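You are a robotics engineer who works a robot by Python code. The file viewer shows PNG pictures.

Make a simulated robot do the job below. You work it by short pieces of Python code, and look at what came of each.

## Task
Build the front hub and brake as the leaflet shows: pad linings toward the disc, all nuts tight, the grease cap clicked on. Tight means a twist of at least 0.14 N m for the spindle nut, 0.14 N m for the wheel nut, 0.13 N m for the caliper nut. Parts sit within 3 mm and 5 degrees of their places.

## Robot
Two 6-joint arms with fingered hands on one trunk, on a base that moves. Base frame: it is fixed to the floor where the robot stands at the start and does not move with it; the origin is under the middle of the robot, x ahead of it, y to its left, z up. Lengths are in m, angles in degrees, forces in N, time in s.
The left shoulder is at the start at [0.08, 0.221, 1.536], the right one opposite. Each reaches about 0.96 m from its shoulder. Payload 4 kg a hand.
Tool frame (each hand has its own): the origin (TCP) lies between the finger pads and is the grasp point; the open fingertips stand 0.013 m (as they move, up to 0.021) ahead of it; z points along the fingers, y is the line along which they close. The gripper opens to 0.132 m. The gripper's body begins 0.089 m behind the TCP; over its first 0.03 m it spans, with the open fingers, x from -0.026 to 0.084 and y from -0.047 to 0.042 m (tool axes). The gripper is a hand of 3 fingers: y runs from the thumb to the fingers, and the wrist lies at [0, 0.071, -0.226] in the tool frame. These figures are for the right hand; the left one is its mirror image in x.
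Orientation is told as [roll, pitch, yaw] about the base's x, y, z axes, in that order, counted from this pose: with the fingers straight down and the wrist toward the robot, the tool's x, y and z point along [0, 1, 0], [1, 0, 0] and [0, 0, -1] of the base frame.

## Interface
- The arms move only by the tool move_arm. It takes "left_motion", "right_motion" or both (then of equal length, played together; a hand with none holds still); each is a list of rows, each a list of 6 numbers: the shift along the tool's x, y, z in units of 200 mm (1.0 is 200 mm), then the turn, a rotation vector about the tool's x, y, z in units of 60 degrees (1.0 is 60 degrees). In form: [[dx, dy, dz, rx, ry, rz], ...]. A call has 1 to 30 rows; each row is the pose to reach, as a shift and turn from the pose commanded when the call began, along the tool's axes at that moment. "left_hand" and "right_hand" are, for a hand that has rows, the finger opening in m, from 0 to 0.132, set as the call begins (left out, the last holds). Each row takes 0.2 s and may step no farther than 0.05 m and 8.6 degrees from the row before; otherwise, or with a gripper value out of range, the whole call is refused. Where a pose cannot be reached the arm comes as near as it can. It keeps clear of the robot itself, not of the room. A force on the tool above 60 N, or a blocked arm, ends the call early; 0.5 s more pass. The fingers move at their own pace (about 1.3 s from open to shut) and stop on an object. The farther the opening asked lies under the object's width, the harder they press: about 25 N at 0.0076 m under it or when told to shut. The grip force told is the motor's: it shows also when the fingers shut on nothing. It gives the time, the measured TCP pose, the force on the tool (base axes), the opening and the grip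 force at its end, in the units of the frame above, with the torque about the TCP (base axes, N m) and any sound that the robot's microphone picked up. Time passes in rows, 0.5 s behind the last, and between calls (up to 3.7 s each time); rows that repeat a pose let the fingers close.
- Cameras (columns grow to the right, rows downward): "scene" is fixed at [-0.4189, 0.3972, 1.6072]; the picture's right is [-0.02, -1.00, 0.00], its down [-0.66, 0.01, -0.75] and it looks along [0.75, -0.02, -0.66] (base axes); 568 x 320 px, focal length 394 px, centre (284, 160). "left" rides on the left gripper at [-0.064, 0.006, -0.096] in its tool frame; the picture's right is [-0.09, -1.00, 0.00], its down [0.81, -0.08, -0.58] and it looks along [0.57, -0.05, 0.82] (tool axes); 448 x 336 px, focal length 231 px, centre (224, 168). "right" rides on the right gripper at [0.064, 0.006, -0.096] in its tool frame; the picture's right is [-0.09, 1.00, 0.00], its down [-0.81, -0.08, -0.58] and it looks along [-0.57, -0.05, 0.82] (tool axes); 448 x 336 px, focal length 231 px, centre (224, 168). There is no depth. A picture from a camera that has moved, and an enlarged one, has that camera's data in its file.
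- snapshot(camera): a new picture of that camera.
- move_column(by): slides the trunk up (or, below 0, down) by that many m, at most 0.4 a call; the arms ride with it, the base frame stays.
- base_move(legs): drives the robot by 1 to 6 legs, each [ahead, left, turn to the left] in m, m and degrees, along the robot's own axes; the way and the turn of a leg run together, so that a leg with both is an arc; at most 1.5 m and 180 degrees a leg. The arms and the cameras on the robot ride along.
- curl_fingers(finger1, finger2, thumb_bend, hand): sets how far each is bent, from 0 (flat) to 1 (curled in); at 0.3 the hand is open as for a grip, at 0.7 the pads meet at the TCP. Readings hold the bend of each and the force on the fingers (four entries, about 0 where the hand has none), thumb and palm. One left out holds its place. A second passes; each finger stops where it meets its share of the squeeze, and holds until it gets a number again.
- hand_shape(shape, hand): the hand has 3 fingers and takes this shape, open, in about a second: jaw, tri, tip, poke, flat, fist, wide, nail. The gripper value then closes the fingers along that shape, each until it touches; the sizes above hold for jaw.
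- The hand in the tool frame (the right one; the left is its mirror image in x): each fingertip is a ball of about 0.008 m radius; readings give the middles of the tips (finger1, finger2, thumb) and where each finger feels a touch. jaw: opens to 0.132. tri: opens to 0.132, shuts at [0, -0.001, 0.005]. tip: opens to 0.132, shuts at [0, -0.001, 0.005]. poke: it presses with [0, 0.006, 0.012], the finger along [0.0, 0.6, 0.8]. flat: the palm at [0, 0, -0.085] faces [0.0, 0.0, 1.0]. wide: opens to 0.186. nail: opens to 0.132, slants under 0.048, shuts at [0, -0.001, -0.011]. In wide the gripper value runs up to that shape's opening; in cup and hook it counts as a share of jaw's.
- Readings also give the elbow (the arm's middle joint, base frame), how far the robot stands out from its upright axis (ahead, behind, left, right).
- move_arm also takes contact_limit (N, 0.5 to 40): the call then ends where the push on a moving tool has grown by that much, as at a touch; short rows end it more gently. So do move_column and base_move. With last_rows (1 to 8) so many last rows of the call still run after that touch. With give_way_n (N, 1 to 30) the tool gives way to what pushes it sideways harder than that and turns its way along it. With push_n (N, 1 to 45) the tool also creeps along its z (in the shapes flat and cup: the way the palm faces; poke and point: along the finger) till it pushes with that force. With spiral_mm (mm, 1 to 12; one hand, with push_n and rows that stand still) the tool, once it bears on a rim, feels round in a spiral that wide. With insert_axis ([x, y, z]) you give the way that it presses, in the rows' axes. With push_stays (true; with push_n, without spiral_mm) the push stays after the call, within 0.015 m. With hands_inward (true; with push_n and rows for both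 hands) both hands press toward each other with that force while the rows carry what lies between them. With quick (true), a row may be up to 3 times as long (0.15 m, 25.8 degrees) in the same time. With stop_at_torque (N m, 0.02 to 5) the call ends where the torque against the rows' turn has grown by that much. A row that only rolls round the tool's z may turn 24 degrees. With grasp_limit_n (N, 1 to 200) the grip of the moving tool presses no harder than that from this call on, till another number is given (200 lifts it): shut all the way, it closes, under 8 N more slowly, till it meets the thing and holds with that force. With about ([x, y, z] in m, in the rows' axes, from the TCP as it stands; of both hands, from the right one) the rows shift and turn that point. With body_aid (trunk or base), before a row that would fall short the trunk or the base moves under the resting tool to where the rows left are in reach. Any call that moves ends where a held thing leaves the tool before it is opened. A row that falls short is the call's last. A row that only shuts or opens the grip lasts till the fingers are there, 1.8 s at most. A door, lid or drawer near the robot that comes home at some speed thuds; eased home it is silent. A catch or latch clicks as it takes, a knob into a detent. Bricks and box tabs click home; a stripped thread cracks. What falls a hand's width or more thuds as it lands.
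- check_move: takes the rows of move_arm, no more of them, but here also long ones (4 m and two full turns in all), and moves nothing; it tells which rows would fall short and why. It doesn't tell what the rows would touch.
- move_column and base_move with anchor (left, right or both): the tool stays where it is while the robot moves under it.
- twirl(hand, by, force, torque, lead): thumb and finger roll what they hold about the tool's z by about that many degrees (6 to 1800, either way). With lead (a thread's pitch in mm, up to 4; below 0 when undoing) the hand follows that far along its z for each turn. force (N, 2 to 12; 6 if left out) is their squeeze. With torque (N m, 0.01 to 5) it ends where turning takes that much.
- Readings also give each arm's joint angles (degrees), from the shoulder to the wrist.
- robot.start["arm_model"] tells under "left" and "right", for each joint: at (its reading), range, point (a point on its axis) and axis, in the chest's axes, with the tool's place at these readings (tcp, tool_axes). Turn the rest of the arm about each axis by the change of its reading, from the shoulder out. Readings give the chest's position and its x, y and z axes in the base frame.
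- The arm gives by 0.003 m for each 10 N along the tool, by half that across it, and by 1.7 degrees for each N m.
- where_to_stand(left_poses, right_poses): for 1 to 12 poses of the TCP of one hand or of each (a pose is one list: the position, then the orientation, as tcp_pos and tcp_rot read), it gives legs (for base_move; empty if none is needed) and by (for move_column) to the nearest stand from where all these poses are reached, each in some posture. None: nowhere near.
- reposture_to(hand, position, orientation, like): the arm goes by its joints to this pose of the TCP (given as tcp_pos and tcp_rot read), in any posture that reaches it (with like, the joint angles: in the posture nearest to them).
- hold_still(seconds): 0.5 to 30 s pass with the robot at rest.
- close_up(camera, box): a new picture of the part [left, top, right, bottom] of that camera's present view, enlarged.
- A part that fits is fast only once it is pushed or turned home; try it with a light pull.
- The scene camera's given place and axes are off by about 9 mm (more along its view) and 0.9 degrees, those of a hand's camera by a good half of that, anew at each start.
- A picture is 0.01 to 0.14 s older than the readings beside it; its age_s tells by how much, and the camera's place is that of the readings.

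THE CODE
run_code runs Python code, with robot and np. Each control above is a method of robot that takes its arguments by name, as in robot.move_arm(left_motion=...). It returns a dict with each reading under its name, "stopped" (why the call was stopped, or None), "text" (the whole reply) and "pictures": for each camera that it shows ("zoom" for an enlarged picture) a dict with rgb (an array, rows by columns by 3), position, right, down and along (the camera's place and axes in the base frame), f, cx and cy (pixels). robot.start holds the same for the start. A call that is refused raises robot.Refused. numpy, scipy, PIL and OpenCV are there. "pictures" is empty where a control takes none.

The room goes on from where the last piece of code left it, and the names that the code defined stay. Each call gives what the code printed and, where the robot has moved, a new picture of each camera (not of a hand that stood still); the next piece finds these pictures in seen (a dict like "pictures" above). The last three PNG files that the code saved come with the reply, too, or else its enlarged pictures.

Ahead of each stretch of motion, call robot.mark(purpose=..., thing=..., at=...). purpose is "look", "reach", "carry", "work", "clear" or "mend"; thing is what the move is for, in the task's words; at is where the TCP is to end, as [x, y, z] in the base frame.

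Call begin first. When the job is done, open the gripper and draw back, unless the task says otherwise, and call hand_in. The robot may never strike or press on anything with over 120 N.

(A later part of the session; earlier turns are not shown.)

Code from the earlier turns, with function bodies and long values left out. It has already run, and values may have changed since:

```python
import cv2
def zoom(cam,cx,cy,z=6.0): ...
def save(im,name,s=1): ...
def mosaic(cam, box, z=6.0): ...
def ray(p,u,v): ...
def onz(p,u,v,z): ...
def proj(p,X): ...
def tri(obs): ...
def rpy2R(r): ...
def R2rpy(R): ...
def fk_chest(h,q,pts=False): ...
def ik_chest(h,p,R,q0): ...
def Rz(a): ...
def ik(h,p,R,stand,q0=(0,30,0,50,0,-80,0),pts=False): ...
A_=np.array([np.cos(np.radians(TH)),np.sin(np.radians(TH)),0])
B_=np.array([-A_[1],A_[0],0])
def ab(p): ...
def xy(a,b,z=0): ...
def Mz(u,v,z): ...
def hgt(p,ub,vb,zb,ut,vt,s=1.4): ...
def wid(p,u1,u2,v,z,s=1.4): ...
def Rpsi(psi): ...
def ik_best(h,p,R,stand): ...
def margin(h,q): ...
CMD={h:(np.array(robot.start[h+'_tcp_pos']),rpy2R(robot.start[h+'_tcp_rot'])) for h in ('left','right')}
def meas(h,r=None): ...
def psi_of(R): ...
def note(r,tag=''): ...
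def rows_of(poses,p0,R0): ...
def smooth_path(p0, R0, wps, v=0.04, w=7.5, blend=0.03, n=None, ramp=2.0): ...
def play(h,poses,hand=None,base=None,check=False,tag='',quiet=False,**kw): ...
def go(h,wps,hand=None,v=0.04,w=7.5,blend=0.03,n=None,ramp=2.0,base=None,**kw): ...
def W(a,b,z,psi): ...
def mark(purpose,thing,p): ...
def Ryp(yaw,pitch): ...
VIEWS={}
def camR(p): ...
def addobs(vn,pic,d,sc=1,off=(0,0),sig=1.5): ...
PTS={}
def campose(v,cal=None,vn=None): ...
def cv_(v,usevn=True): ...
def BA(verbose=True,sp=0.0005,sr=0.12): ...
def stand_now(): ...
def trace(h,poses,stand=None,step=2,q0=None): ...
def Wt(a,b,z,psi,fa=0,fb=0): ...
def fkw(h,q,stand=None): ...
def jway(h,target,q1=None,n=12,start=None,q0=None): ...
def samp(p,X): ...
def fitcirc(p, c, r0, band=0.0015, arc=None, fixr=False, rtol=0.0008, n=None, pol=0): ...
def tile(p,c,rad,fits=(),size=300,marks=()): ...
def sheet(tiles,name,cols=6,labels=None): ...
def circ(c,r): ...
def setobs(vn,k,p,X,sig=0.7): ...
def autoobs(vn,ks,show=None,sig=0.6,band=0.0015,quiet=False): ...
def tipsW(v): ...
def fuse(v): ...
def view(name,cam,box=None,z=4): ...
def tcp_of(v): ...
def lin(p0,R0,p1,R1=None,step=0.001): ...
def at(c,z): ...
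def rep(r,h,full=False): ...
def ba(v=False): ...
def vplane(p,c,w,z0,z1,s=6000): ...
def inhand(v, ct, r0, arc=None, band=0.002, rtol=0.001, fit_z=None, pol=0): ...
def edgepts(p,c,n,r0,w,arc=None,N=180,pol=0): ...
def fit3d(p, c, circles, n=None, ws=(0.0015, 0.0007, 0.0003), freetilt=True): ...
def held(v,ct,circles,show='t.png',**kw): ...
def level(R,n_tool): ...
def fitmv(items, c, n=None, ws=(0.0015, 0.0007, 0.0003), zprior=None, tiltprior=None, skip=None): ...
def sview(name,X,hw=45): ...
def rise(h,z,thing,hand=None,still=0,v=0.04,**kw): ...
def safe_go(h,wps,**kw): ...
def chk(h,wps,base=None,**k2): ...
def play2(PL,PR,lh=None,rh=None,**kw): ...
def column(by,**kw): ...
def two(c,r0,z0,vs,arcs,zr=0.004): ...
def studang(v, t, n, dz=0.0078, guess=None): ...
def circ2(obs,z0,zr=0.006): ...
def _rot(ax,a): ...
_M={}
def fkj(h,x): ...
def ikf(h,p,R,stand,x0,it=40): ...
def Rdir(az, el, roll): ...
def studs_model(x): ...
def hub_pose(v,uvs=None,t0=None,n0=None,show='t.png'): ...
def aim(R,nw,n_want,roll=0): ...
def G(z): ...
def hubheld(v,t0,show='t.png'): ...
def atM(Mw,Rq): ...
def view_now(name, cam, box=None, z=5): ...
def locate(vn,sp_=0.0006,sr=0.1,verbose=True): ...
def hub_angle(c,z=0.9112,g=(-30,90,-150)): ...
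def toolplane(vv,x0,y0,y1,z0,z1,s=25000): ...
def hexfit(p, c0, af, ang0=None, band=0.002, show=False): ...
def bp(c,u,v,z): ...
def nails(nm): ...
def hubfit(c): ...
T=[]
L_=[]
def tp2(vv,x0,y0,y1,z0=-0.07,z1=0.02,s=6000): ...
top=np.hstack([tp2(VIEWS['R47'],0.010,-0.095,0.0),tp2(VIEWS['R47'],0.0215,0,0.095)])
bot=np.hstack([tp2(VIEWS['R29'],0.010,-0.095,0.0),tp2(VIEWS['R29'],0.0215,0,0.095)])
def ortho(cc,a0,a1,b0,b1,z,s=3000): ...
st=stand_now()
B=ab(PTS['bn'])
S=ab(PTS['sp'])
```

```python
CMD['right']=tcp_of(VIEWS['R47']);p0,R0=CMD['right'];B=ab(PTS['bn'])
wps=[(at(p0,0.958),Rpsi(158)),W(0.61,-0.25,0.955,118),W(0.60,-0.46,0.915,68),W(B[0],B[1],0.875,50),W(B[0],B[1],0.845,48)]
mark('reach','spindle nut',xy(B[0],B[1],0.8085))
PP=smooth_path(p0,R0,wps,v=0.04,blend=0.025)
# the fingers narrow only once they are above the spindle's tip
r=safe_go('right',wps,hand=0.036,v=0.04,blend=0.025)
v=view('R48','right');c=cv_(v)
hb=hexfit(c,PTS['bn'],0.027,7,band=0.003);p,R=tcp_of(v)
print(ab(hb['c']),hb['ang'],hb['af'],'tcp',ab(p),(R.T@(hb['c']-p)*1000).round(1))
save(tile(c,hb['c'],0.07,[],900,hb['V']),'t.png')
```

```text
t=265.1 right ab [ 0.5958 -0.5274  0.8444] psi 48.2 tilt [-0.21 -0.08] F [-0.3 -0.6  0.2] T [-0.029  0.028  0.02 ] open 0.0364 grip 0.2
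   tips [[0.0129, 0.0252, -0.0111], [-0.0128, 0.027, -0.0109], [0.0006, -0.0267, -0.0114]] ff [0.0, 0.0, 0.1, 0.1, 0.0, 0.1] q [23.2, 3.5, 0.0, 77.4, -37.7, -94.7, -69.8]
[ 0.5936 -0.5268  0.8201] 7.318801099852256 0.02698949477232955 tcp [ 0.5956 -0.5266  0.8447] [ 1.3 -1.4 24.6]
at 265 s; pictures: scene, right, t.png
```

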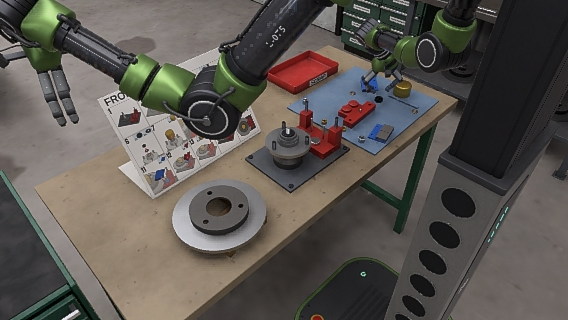

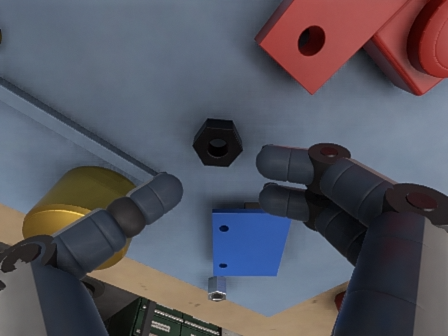

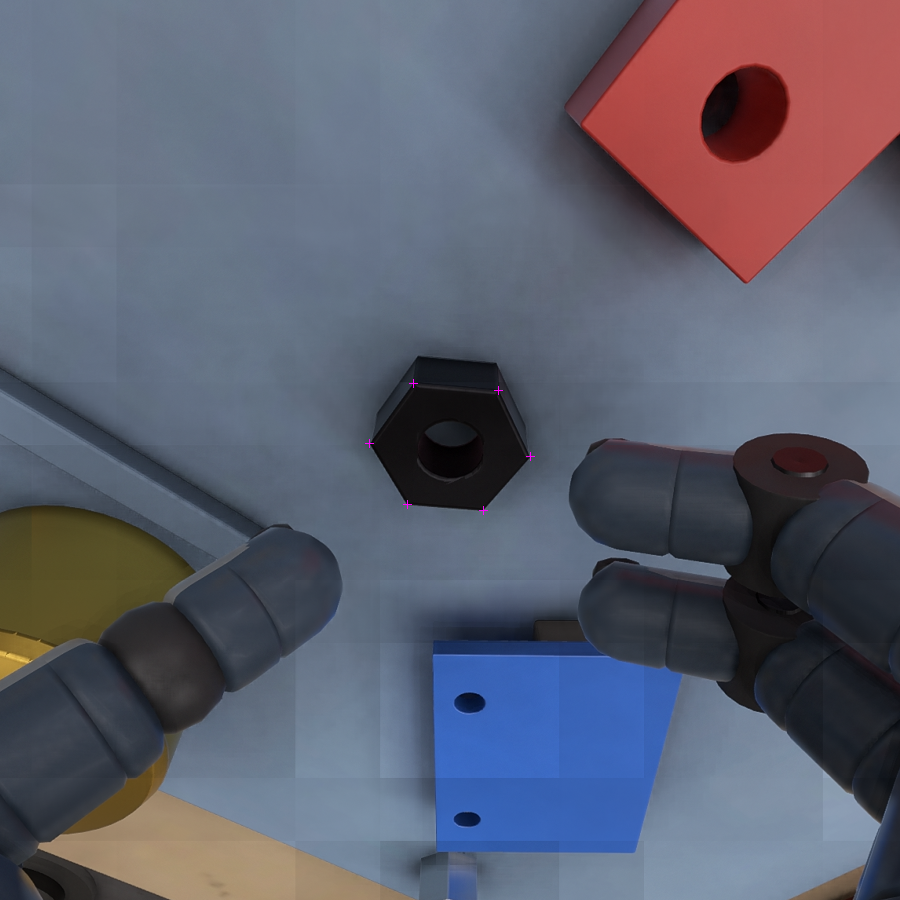

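```python
CMD['right']=tcp_of(v);p0,R0=CMD['right'];Rg=Rpsi(50)
pg=at(hb['c']-Rg[:,1]*0.001,0.8085)
r=play('right',smooth_path(p0,R0,[(at(pg,0.828),Rg),(pg,Rg)],v=0.012,blend=0.008,ramp=1.5))
r=play('right',[(pg,Rg)]*3,hand=0.0,grasp_limit_n=8)
v=view('R49','right',[150,120,290,230],6);c=cv_(v);p,R=tcp_of(v)
hb=hexfit(c,hb['c'],0.027,None,band=0.003)
print(ab(hb['c']),hb['ang'],hb['af'],'tcp',ab(p),(R.T@(hb['c']-p)*1000).round(1))
save(tile(c,hb['c'],0.025,[],700,hb['V']),'t.png')
```

```text
t=266.5 right ab [ 0.5927 -0.5288  0.8078] psi 49.8 tilt [-0.09  0.21] F [-0.1  0.3  0.2] T [-0.015  0.042  0.03 ] open 0.0364 grip 0.0
   tips [[0.0129, 0.0252, -0.0111], [-0.0128, 0.027, -0.0109], [0.0006, -0.0267, -0.0114]] ff [0.0, 0.0, 0.0, 0.1, 0.1, 0.0] q [23.6, 4.8, 0.0, 69.4, -37.8, -88.2, -67.3]
t=268.1 right ab [ 0.5926 -0.5293  0.8078] psi 49.8 tilt [-0.01  0.14] F [-0.3 -0.4 -0.5] T [ 0.021  0.008 -0.01 ] open 0.0218 grip 7.7
   tips [[0.0128, 0.0193, -0.0107], [-0.0119, 0.0186, -0.0107], [-0.0002, -0.0195, -0.0123]] ff [4.0, 2.7, 0.1, 0.1, 6.2, 0.0] q [23.6, 4.8, 0.0, 69.4, -37.8, -88.2, -67.3]
   >> right_touch: [[0.0085, 0.0128, -0.0096], [-0.0069, 0.0141, -0.0067], [0.0027, -0.013, -0.0123]]
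[ 0.5942 -0.5277  0.8201] 6.8960820572058745 0.027503086476138906 tcp [ 0.5923 -0.5289  0.8086] [ -0.7   2.2 -11.5]
at 268 s; pictures: scene, right, t.png
```

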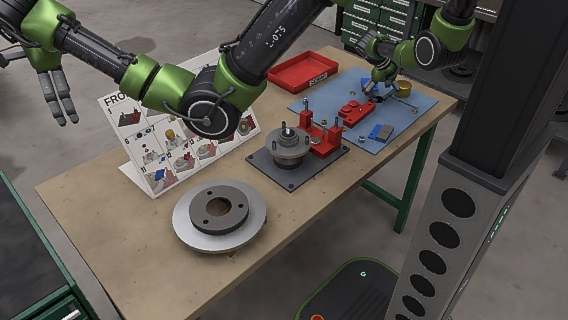

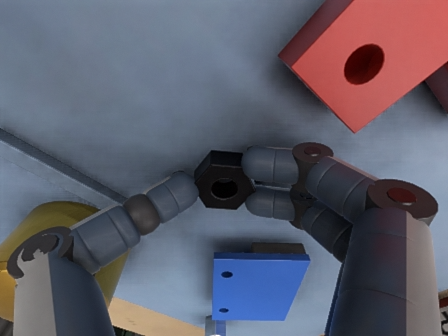

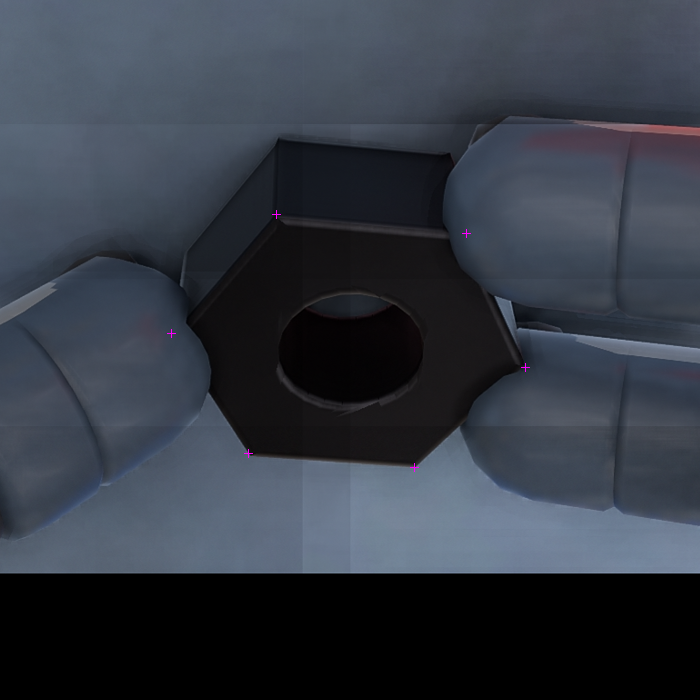

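```python
CMD['right']=tcp_of(v);p0,R0=CMD['right'];tN=np.array([-0.0003,0.002,-0.0122])
Rp=Rpsi(170);ph=at(PTS['sp']-Rp@tN,0.940)
mark('carry','spindle nut',at(ph,0.932))
wps=[(at(p0,0.865),Rpsi(52)),W(0.60,-0.45,0.925,72),W(0.60,-0.25,0.96,125),(at(ph,0.96),Rp),(ph,Rp)]
r=safe_go('right',wps,v=0.035,blend=0.02,ramp=2.5,grasp_limit_n=6)
v=view('R50','right');c=cv_(v);p,R=tcp_of(v);g=hubfit(c)
def nutheld(v,t0,af,show='t.png',extra=[]):
    # top face in the tool frame; depth from the known width
    c=cv_(v);p,R=tcp_of(v);h_=hexfit(c,p+R@np.array(t0),af,None,band=0.002)
    o=np.array(c['position']);X=o+(h_['c']-o)*af/h_['af']
    print('nut in tool',(R.T@(h_['c']-p)*1000).round(2),'by width',(R.T@(X-p)*1000).round(2),'ang rel',round((h_['ang']-psi_of(R)+30)%60-30,1),'af',round(h_['af']*1000,2),'score',round(h_['score'],2))
    if show: save(tile(c,h_['c'],max(af,0.022),extra,800,h_['V']),show)
    return h_
hb=nutheld(v,tN,0.027,extra=g['fits']+[circ(at(g['c'],g['c'][2]+0.030),0.005)]);print(ab(hb['c']),ab(p))
```

```text
t=272.8 right ab [ 0.5965 -0.0593  0.9403] psi 170.0 tilt [ 0.44 -0.38] F [ 0.1  0.1 -1.1] T [ 0.028  0.015 -0.01 ] open 0.0217 grip 6.2
   tips [[0.0128, 0.0193, -0.0107], [-0.0119, 0.0186, -0.0107], [-0.0002, -0.0195, -0.0123]] ff [3.3, 2.1, 0.2, 0.0, 4.8, 0.0] q [-48.2, -2.5, 0.0, 99.9, -34.7, -76.0, -119.9]
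   >> right_touch: [[0.0095, 0.0129, -0.0117], [-0.0076, 0.0141, -0.009], [0.0022, -0.0124, -0.0117]]
hub [ 0.5962 -0.0594  0.9041] [-0.0019 -0.002   1.    ] 0.97
nut in tool [  0.2    1.92 -12.2 ] by width [ -0.4    1.86 -11.49] ang rel 18.4 af 26.78 score 1.55
[ 0.5948 -0.0588  0.9522] [ 0.5968 -0.059   0.94  ]
at 273 s; pictures: scene, right, t.png
```

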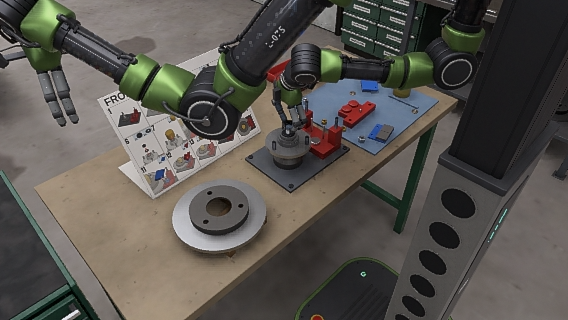

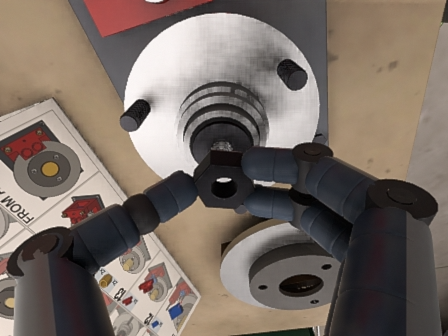

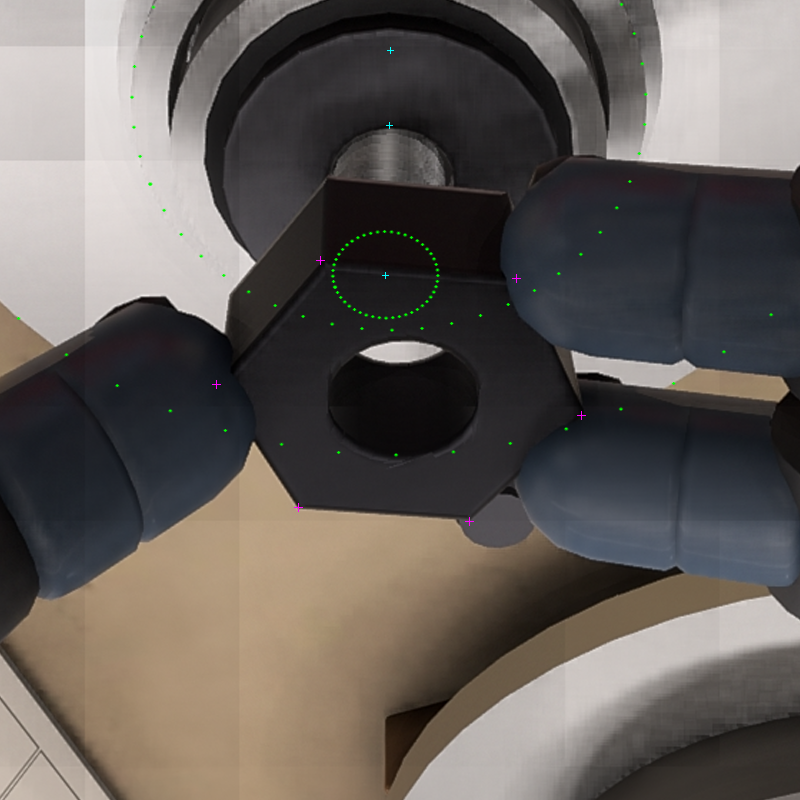

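```python
CMD['right']=tcp_of(v);p0,R0=CMD['right'];R1=Rpsi(170)
tN=np.array([0.0,0.0019,-0.012]);ztop=g['c'][2]+0.030
p1=at(g['c']-R1@tN,ztop+0.001+0.0015)
r=play('right',smooth_path(p0,R0,[(p1,R1)],n=3,ramp=1),contact_limit=2.0)
v=view('R51','right');c=cv_(v);p,R=tcp_of(v);g=hubfit(c)
hb=nutheld(v,tN,0.027,extra=g['fits']+[circ(at(g['c'],g['c'][2]+0.030),0.005)]);print('nut-hub',(ab(hb['c']-g['c'])*1000).round(1))
```

```text
t=273.8 right ab [ 0.599  -0.06    0.9356] psi 170.2 tilt [0.02 0.1 ] F [ 0.6 -0.3 -0.1] T [ 0.    0.   -0.01] open 0.0217 grip 6.0
   tips [[0.0128, 0.0193, -0.0107], [-0.0119, 0.0186, -0.0107], [-0.0002, -0.0195, -0.0123]] ff [3.3, 2.1, 0.1, 0.0, 4.7, 0.1] q [-47.7, -2.4, 0.0, 99.3, -34.1, -75.3, -119.9]
   >> right_touch: [[0.0102, 0.0125, -0.0114], [-0.0067, 0.0141, -0.0088], [0.0026, -0.0134, -0.0123]]
hub [ 0.5971 -0.0601  0.9041] [-0.0009 -0.0035  1.    ] 0.97
nut in tool [  0.06   2.07 -12.  ] by width [  0.33   2.09 -12.31] ang rel 18.3 af 27.1 score 1.59
nut-hub [-0.1  0.6 44.1]
at 274 s; pictures: scene, right, t.png
```

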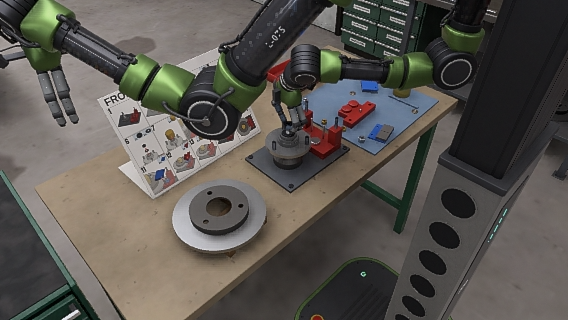

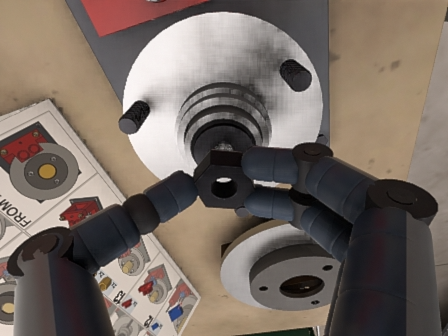

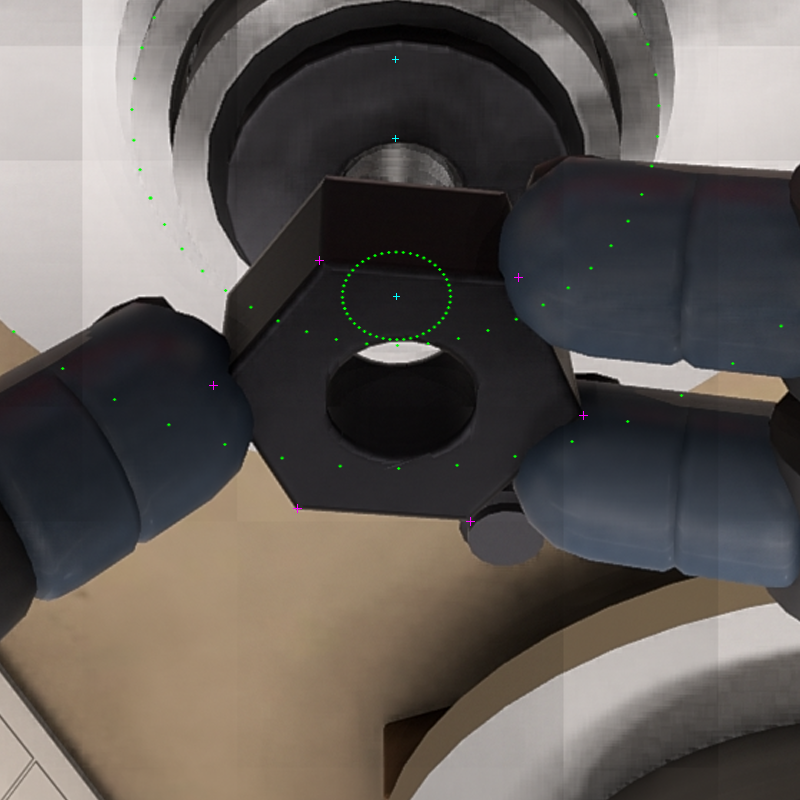

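```python
p0,R0=CMD['right'];p1=p0+xy(0,-0.0004,-0.001)
r=play('right',[(p1,R0)]+lin(p1,R0,p1+[0,0,-0.011],step=0.001),contact_limit=2.0)
v=view_now('R52','right');c=cv_(v);p,R=tcp_of(v);g=hubfit(c)
hb=nutheld(v,tN,0.027,extra=g['fits']+[circ(at(g['c'],g['c'][2]+0.030),0.005)]);print('nut-hub',(ab(hb['c']-g['c'])*1000).round(1))
```

```text
t=276.5 right ab [ 0.5991 -0.0612  0.9251] psi 170.1 tilt [-0.08  0.12] F [-0.1 -0.3  0.6] T [0.055 0.058 0.03 ] open 0.0217 grip 5.8
   tips [[0.0128, 0.0193, -0.0107], [-0.0119, 0.0186, -0.0107], [-0.0003, -0.02, -0.013]] ff [3.7, 2.5, 0.0, 0.1, 4.8, 0.0] q [-47.7, -2.5, 0.0, 97.5, -34.3, -73.8, -118.9]
   >> right_touch: [[0.0082, 0.0132, -0.0086], [-0.0074, 0.014, -0.0073], [0.0019, -0.0127, -0.0126]]
hub [ 0.5965 -0.0582  0.9037] [-0.0019 -0.0028  1.    ] 0.91
nut in tool [  0.27   1.9  -12.  ] by width [  0.61   1.93 -12.4 ] ang rel 17.8 af 27.13 score 1.65
nut-hub [-0.2 -0.2 33.5]
at 276 s; pictures: scene, right, t.png
```

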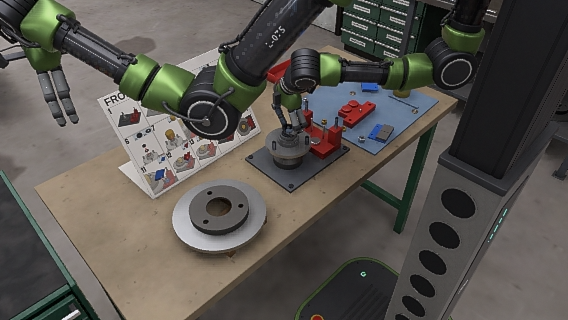

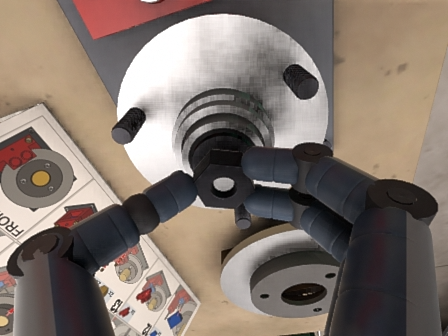

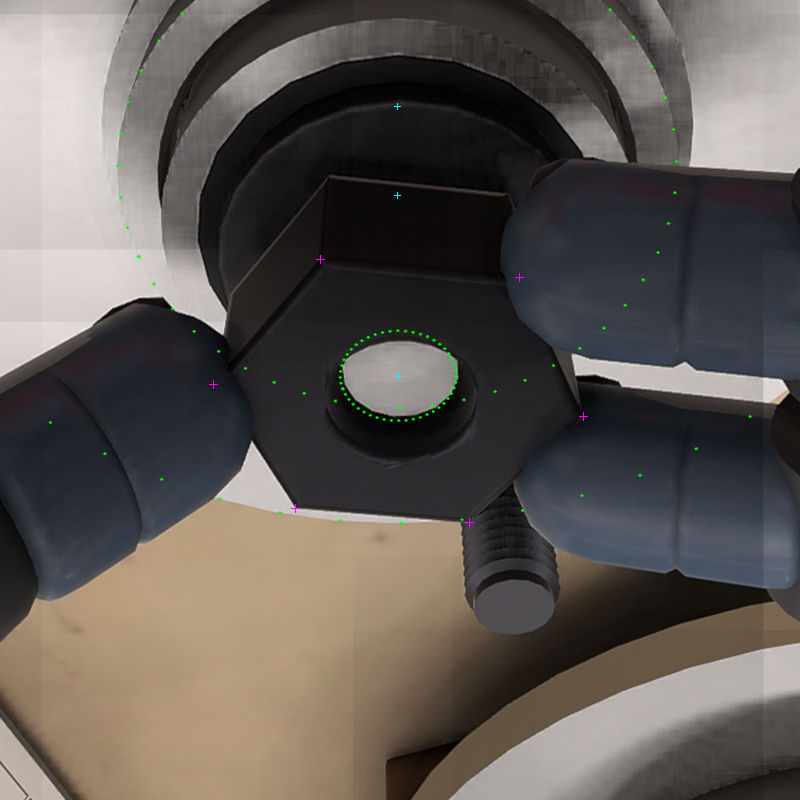

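```python
p0,R0=CMD['right']
mark('carry','spindle nut',at(p0,0.917))
r=play('right',lin(p0,R0,p0+[0,0,-0.011],step=0.001),contact_limit=2.0)
v=view_now('R53','right');c=cv_(v);p,R=tcp_of(v);g=hubfit(c)
hb=nutheld(v,tN,0.027,extra=g['fits']+[circ(at(g['c'],g['c'][2]+0.030),0.005)]);print('nut-hub',(ab(hb['c']-g['c'])*1000).round(1))
```

```text
t=277.4 right ab [ 0.5992 -0.0611  0.9249] psi 170.1 tilt [-0.08  0.12] F [-1.3 -0.  -0.7] T [-0.007  0.007 -0.01 ] open 0.0215 grip 6.0
   tips [[0.0128, 0.0193, -0.0107], [-0.0119, 0.0186, -0.0107], [-0.0001, -0.0191, -0.0125]] ff [4.1, 2.4, 0.0, 0.0, 4.6, 0.0] q [-47.7, -2.4, 0.0, 97.5, -34.3, -73.8, -118.9]
   >> right_touch: [[0.0093, 0.0133, -0.0086], [-0.0066, 0.0142, -0.0067], [0.0021, -0.0122, -0.0115]]
   >> stopped in row 2 (right hand): the force on the tool changed by as much as was asked; the commanded pose now lies on the row's line, as far along as the tool got
hub [ 0.5966 -0.0582  0.9038] [-0.0017 -0.0029  1.    ] 0.9
nut in tool [  0.17   1.91 -12.  ] by width [  0.79   1.97 -12.74] ang rel 18.2 af 27.24 score 1.62
nut-hub [-0.2  0.1 33.1]
at 277 s; pictures: scene, t.png
```

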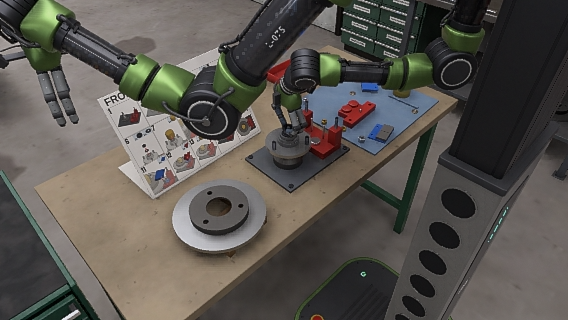

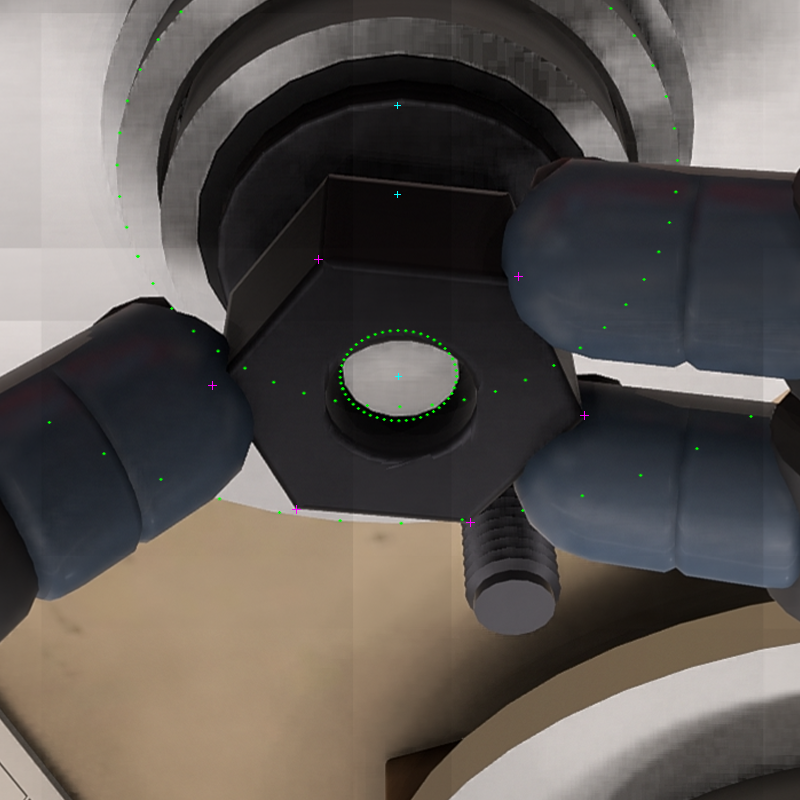

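```python
mark('work','spindle nut',at(PTS['sp'],0.9165))
r=note(robot.twirl(hand='right',by=180,force=6,torque=0.15,lead=1.75));print(r['text']);CMD['right']=meas('right')
v=view_now('R54','right');c=cv_(v);p,R=tcp_of(v);g=hubfit(c)
hb=hexfit(c,at(g['c'],g['c'][2]+0.032),0.027,None,band=0.002);print(ab(hb['c']-g['c'])*1000,hb['ang'],hb['af'],ab(p),psi_of(R))
save(tile(c,hb['c'],0.03,[],800,hb['V']),'t.png')
```

```text
time: 305.6
left_tcp_pos: [0.2694, 0.8343, 1.1596]
left_tcp_rot: [0.1, -0.1, -156.5]
left_force: [0.1, 0.2, 0.1]
left_mean force: [0.05, 0.13, 0.07]
left_ft_torque: [-0.01, -0.02, -0.02]
left_opening: 0.1072
left_grip_force: 0.1
left_shape: jaw
left_bend: [0.37, 0.37, 0.38]
left_finger forces: [0.0, 0.0, 0.0, 0.1, 0.1, 0.0]
left_fingertips: [[-0.0121, 0.062, 0.0049], [0.0119, 0.0616, 0.0045], [-0.0001, -0.0628, 0.0042]]
left_joint angles: [37.4, 30.5, 0.0, 92.9, 33.1, -97.7, 134.9]
left_elbow: [0.1527, 0.4993, 1.2323]
right_tcp_pos: [0.4751, 0.3689, 0.9231]
right_tcp_rot: [0.0, -0.6, -146.3]
right_force: [0.1, -0.7, -0.4]
right_mean force: [0.23, -0.07, -0.29]
right_ft_torque: [-0.01, 0.01, 0.01]
right_opening: 0.0306
right_grip_force: 0.0
right_shape: nail
right_bend: [0.65, 0.66, 0.48]
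right_finger forces: [0.0, 0.0, 0.1, 0.0, 0.0, 0.0]
right_fingertips: [[0.0121, 0.0236, -0.0114], [-0.0117, 0.0234, -0.0113], [-0.0001, -0.0256, -0.0122]]
right_joint angles: [-47.5, -2.4, 0.0, 97.4, -33.7, -73.8, -119.3]
right_elbow: [0.4246, -0.0181, 1.1561]
trunk travel left (down, up): [-0.787, 0.053]
robot x, y, heading: [0.2124, 0.0668, 43.4]
stands out: [0.646, 0.29, 0.609, 0.32]
chest position: [0.2136, 0.0696, 1.5342]
chest axes: [[0.7255, 0.6882, -0.0021], [-0.6882, 0.7255, -0.0014], [0.0006, 0.0024, 1.0]]
fingers rolled: 180.0
strokes: 4
hub [ 0.5968 -0.0594  0.9042] [-0.0007 -0.0035  1.    ] 0.92
[-0.1485  0.2368 32.    ] 12.052974961926125 0.027358521596901247 [ 0.5978 -0.0597  0.9243] 170.3062973537426
at 306 s; pictures: scene, right, t.png
```

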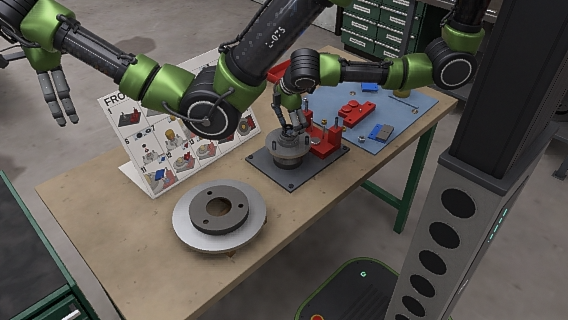

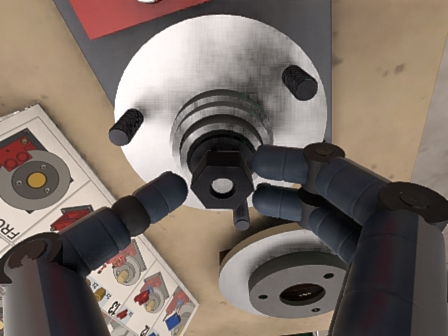

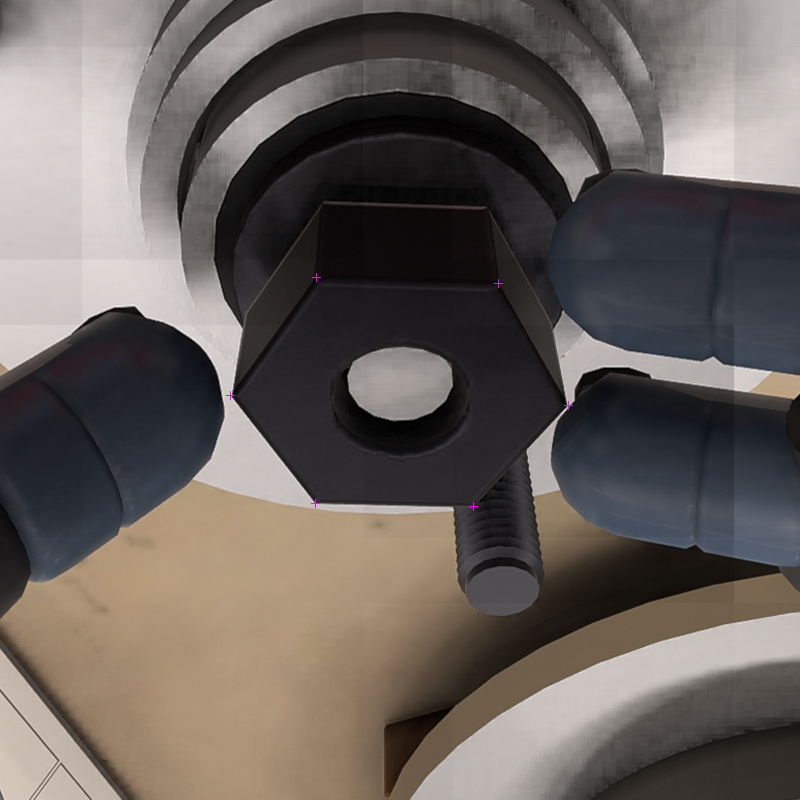

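```python
def hexz(c,axis,z0,af,ang0=None,dz=0.003):
    # nut centred on a known axis: height of its top face and its angle
    from scipy.optimize import minimize
    px=np.linalg.norm(at(axis,z0)-c['position'])/c['f'];ss=np.linspace(-0.2,0.2,9)
    h_=hexfit(c,at(axis,z0),af,ang0,band=dz)
    o=np.array(c['position']);d=h_['c']-o;s=(np.array(axis[:2])-o[:2])@d[:2]/(d[:2]@d[:2]);X=o+d*s
    return X[2],h_['ang'],h_['af']*s,np.linalg.norm((X-axis)[:2]),h_
T=[]
for nm in ('R52','R53','R54'):
    c=cv_(VIEWS[nm]);g=fit3d(c,at(PTS['sp'],0.903),[(0.02904,0,'near'),(0.06836,-0.020,None)],ws=(0.003,0.001,0.0004))
    z,ang,af,e,h_=hexz(c,g['c'],g['c'][2]+0.0325,0.027)
    fh=fitcirc(c,h_['c'],0.0062,0.001,arc='far',rtol=0.0006)
    o=np.array(c['position']);d=fh['c']-o;s=(g['c'][:2]-o[:2])@d[:2]/(d[:2]@d[:2]);zh=(o+d*s)[2]
    fs=fitcirc(c,at(g['c'],g['c'][2]+0.030),0.005,0.001,arc=(80,70),fixr=True);d=fs['c']-o;s=(g['c'][:2]-o[:2])@d[:2]/(d[:2]@d[:2]);zs=(o+d*s)[2]
    print(nm,'hex top %.2f hole %.2f tip %.2f'%tuple(1000*(x-g['c'][2]) for x in (z,zh,zs)),round(ang,1),round(af*1000,2),round(e*1000,2),round(fh['r']*1000,2))
    im=tile(c,h_['c'],0.016,[fh,fs],400,h_['V']);T.append((np.clip(im/255.,0,1)**0.55*255).astype(np.uint8))
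sheet(T,'t.png')
s=sview('Sx',at(PTS['sp'],0.92),16);save(s,'s.png',4)
```

```text
R52 hex top 33.13 hole 33.94 tip 29.42 7.8 27.24 0.19 6.25
R53 hex top 33.11 hole 33.74 tip 29.41 7.8 27.29 0.18 6.4
R54 hex top 32.22 hole 32.82 tip 29.39 12.1 27.29 0.21 6.36
at 306 s; pictures: t.png, s.png
```

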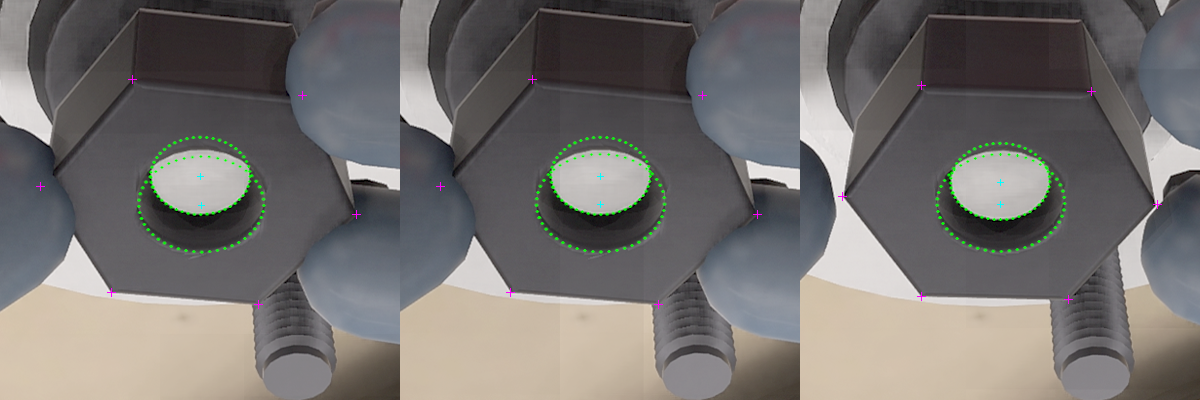

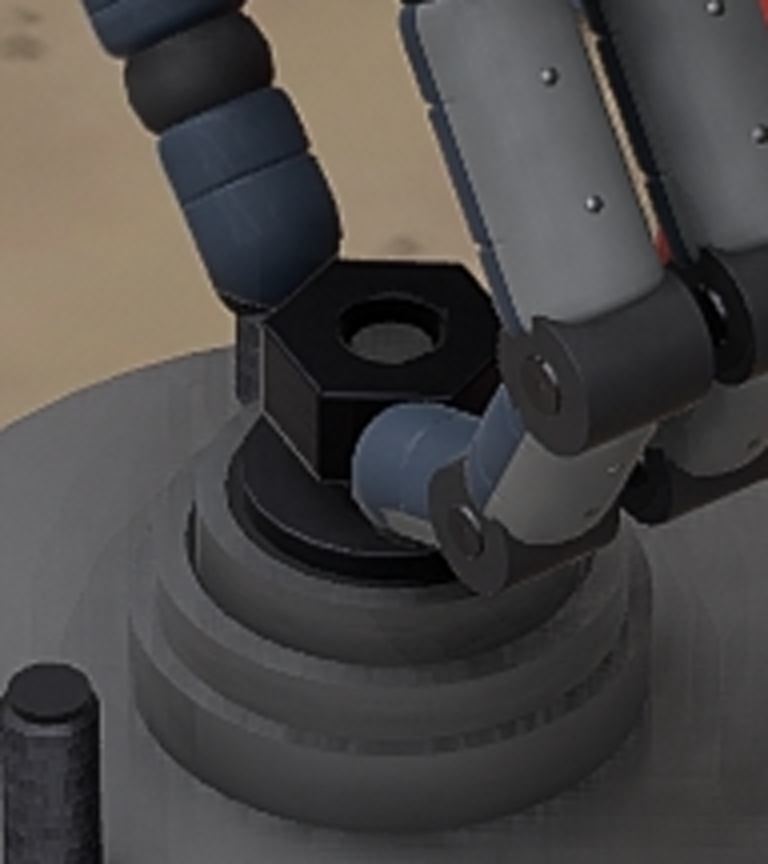

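```python
def roll_rows(p,R,deg,step=15):
    n=int(np.ceil(abs(deg)/step-1e-6));return [(p,R@Rz(deg*k/n)) for k in range(1,n+1)]
def brief(r,h='right',tag=''):
    p,R=meas(h,r);print(tag,'t=%.1f'%r['time'],ab(p),'psi %.0f'%psi_of(R),'F',ab(r[h+'_force']).round(1),'Tz %.2f'%r[h+'_ft_torque'][2],'open',r[h+'_opening'],'grip',r[h+'_grip_force'],r[h+'_finger forces'][:2]+r[h+'_finger forces'][4:5],r['stopped'] or '',[l for l in r['text'].split('\n') if 'sound' in l or 'heard' in l])
c=cv_(VIEWS['R54']);g=hubfit(c);CMD['right']=tcp_of(VIEWS['R54']);p0,R0=CMD['right']
pa=at(g['c'],g['c'][2]+0.0322-0.0135);Ra=Rpsi(170);print(ab(pa-p0))
PP=[(pa,Ra)]+roll_rows(pa,Ra,-30)
print(robot.check_move(right_motion=rows_of(PP+roll_rows(pa,Rpsi(200),90),p0,R0))['text'])
r=play('right',[(pa,Ra)]+roll_rows(pa,Ra,-30,8),hand=0.038,quiet=True);brief(r)
v=view('R55','right');c=cv_(v);g=hubfit(c);p,R=tcp_of(v);print('axis in tool',(R.T@(g['c']-p)*1000).round(1))
p0,R0=CMD['right']
r=play('right',[(p0,R0)]*2+roll_rows(p0,R0,90),hand=0.0,grasp_limit_n=8,stop_at_torque=0.12,quiet=True);brief(r)
v=view('R56','right');c=cv_(v);g=hubfit(c);p,R=tcp_of(v);print('axis in tool',(R.T@(g['c']-p)*1000).round(1))
z,ang,af,e,h_=hexz(c,g['c'],g['c'][2]+0.032,0.027);print('top',round((z-g['c'][2])*1000,2),ang,af,e)
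save(tile(c,h_['c'],0.03,[],600,h_['V']),'t.png')
```

```text
hub [ 0.5968 -0.0594  0.9042] [-0.0007 -0.0035  1.    ] 0.92
[-0.001   0.0002 -0.0014]
every row is in reach
right fingertips at the last pose, as now bent (base frame): [[0.447, 0.367, 0.933], [0.459, 0.388, 0.933], [0.496, 0.355, 0.934]]
 t=307.4 [ 0.5961 -0.0599  0.9211] psi -160 F [ 0.3 -0.8 -0.1] Tz 0.00 open 0.0373 grip 0.0 [0.0, 0.0, 0.0]  []
hub [ 0.5962 -0.0595  0.9034] [ 0.0013 -0.0036  1.    ] 0.96
axis in tool [ 0.   0.5 18. ]
 t=311.1 [ 0.5966 -0.0613  0.9201] psi 110 F [-0.8 -1.  -1.4] Tz 0.01 open 0.0216 grip 7.9 [3.5, 3.3, 6.1]  []
hub [ 0.5964 -0.0605  0.9032] [-0.0022 -0.0013  1.    ] 0.92
axis in tool [-0.7  0.4 17.8]
top 31.6 41.929299415615375 0.027206593284210885 0.0002536630366086213
at 311 s; pictures: scene, right, t.png
```

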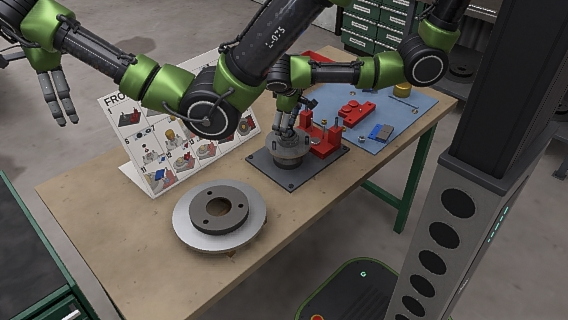

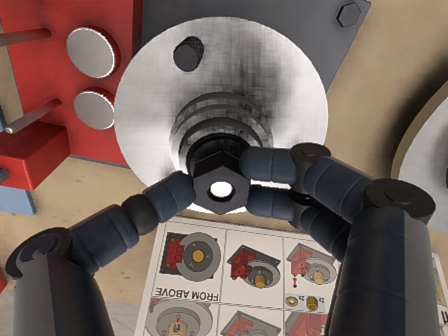

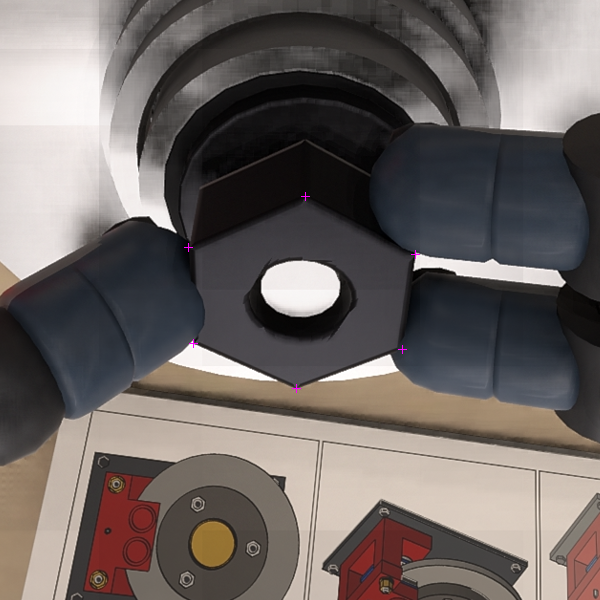

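```python
def sn_state(nm,zrel):
    v=view_now(nm,'right',[90,0,350,250],4);c=cv_(v);p,R=tcp_of(v)
    g=fit3d(c,at(PTS['sp'],0.903),[(0.02904,0,'near'),(0.06836,-0.020,None)],ws=(0.003,0.001,0.0004))
    z,ang,af,e,h_=hexz(c,g['c'],g['c'][2]+zrel,0.027,dz=0.002)
    return z-g['c'][2],ang,R.T@(at(g['c'],z)-p),c,h_
zrel=0.0316;ang=41.9
for i in range(14):
    p0,R0=CMD['right'];p1=p0+[0,0,-0.00045]
    r=play('right',[(p1,R0)]+roll_rows(p1,R0,-90,18),hand=0.038,quiet=True)
    if r['stopped']: brief(r,tag='back');break
    p0,R0=CMD['right']
    r=play('right',[(p0,R0)]*2+roll_rows(p0,R0,90,18),hand=0.0,stop_at_torque=0.12,quiet=True);brief(r,tag=str(i))
    z2,a2,tt,c,h_=sn_state('Rx',zrel-0.0004)
    lag=(a2-(ang-90)+30)%60-30
    print('   top %.2f ang %.1f lag %.1f'%(z2*1000,a2,lag),(tt*1000).round(1));zrel,ang=z2,a2
    if r['stopped'] or abs(lag)>12 or abs(r['right_ft_torque'][2])>0.07: break
save(tile(c,h_['c'],0.03,[],600,h_['V']),'t.png')
```

```text
0 t=317.6 [ 0.5941 -0.0584  0.9207] psi 110 F [0.5 5.7 0.4] Tz 0.04 open 0.0221 grip 8.2 [5.0, 6.0, 4.9]  []
   top 34.76 ang 14.0 lag 2.1 [  0.5  -0.7 -13.8]
1 t=323.5 [ 0.5944 -0.0613  0.9196] psi 110 F [ 0.2  1.6 -0.7] Tz 0.03 open 0.0223 grip 6.9 [2.0, 3.9, 3.2]  []
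   top 31.87 ang 7.8 lag 23.8 [ -1.2   0.3 -14.5]
at 324 s; pictures: scene, t.png
```

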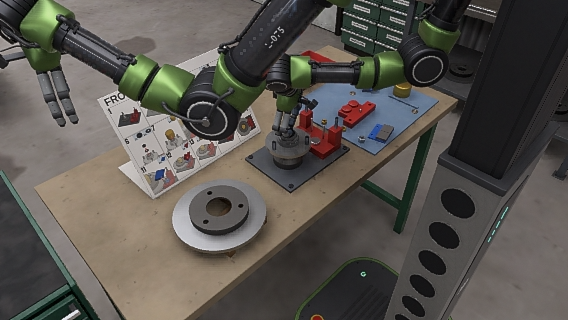

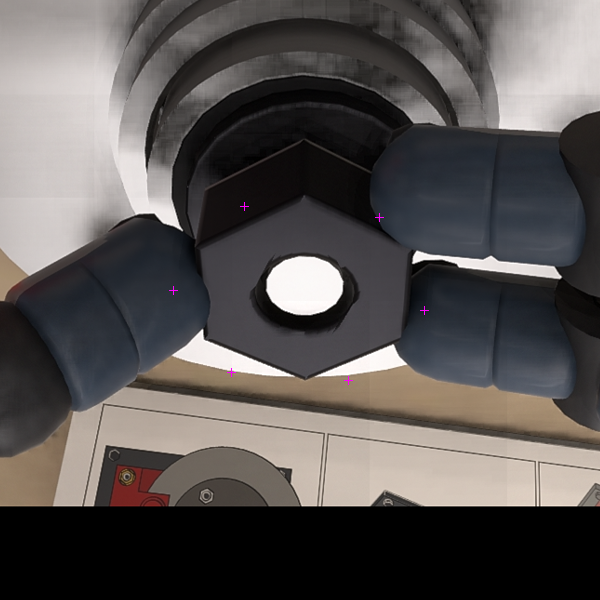

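```python
def sn_state(nm,zrel,ang0=None):
    v=view_now(nm,'right');c=cv_(v);p,R=tcp_of(v)
    gs=[fit3d(c,at(PTS['sp'],0.903)+d,[(0.02904,0,'near'),(0.06836,-0.020,None)],ws=(0.003,0.0015,0.0007,0.0004)) for d in (np.zeros(3),at(p-PTS['sp'],0))]
    g=max(gs,key=lambda g:g['inl'])
    z,ang,af,e,h_=hexz(c,g['c'],g['c'][2]+zrel,0.027,dz=0.002)
    return z-g['c'][2],ang,R.T@(at(g['c'],z)-p),c,h_,g
zrel,ang,tt,c,h_,g=sn_state('Rx',0.0307);print(zrel,ang,tt,g['inl'],h_['score'],h_['af'])
save(tile(c,h_['c'],0.03,g['fits'],600,h_['V']),'t.png')
```

```text
0.030777416912628586 43.99432926011005 [-0.0013  0.0003 -0.0134] 0.9003831417624522 1.9692622423171997 0.027213362664534585
at 324 s; pictures: t.png
```

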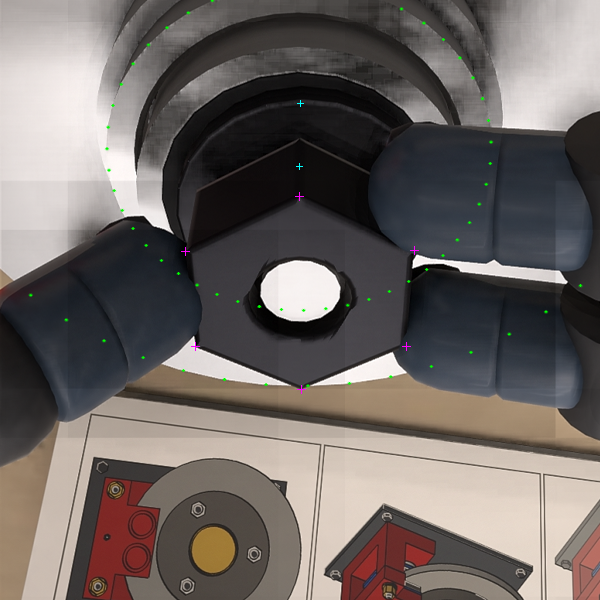

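```python
for i in range(14):
    p0,R0=CMD['right'];p1=p0+[0,0,-0.00043]
    r=play('right',[(p1,R0)]+roll_rows(p1,R0,-90,15),hand=0.038,quiet=True)
    if r['stopped']: brief(r,tag='back');break
    p0,R0=CMD['right']
    r=play('right',[(p0,R0)]+roll_rows(p0,R0,90,15),hand=0.0,stop_at_torque=0.12,quiet=True);brief(r,tag=str(i))
    z2,a2,tt,c,h_,g=sn_state('Rx',zrel-0.0004)
    lag=(a2-(ang-90)+30)%60-30
    print('   top %.2f ang %.1f lag %.1f'%(z2*1000,a2,lag),(tt*1000).round(1));zrel,ang=z2,a2
    if r['stopped'] or abs(lag)>14 or abs(r['right_ft_torque'][2])>0.07: break
save(tile(c,h_['c'],0.03,[],600,h_['V']),'t.png')
```

```text
0 t=329.4 [ 0.5948 -0.06    0.9204] psi 110 F [-6.1  3.9  0.7] Tz 0.03 open 0.0223 grip 8.0 [4.2, 5.9, 2.8]  []
   top 30.48 ang 30.6 lag 16.6 [ -2.8  -0.3 -13.4]
at 329 s; pictures: scene, t.png
```

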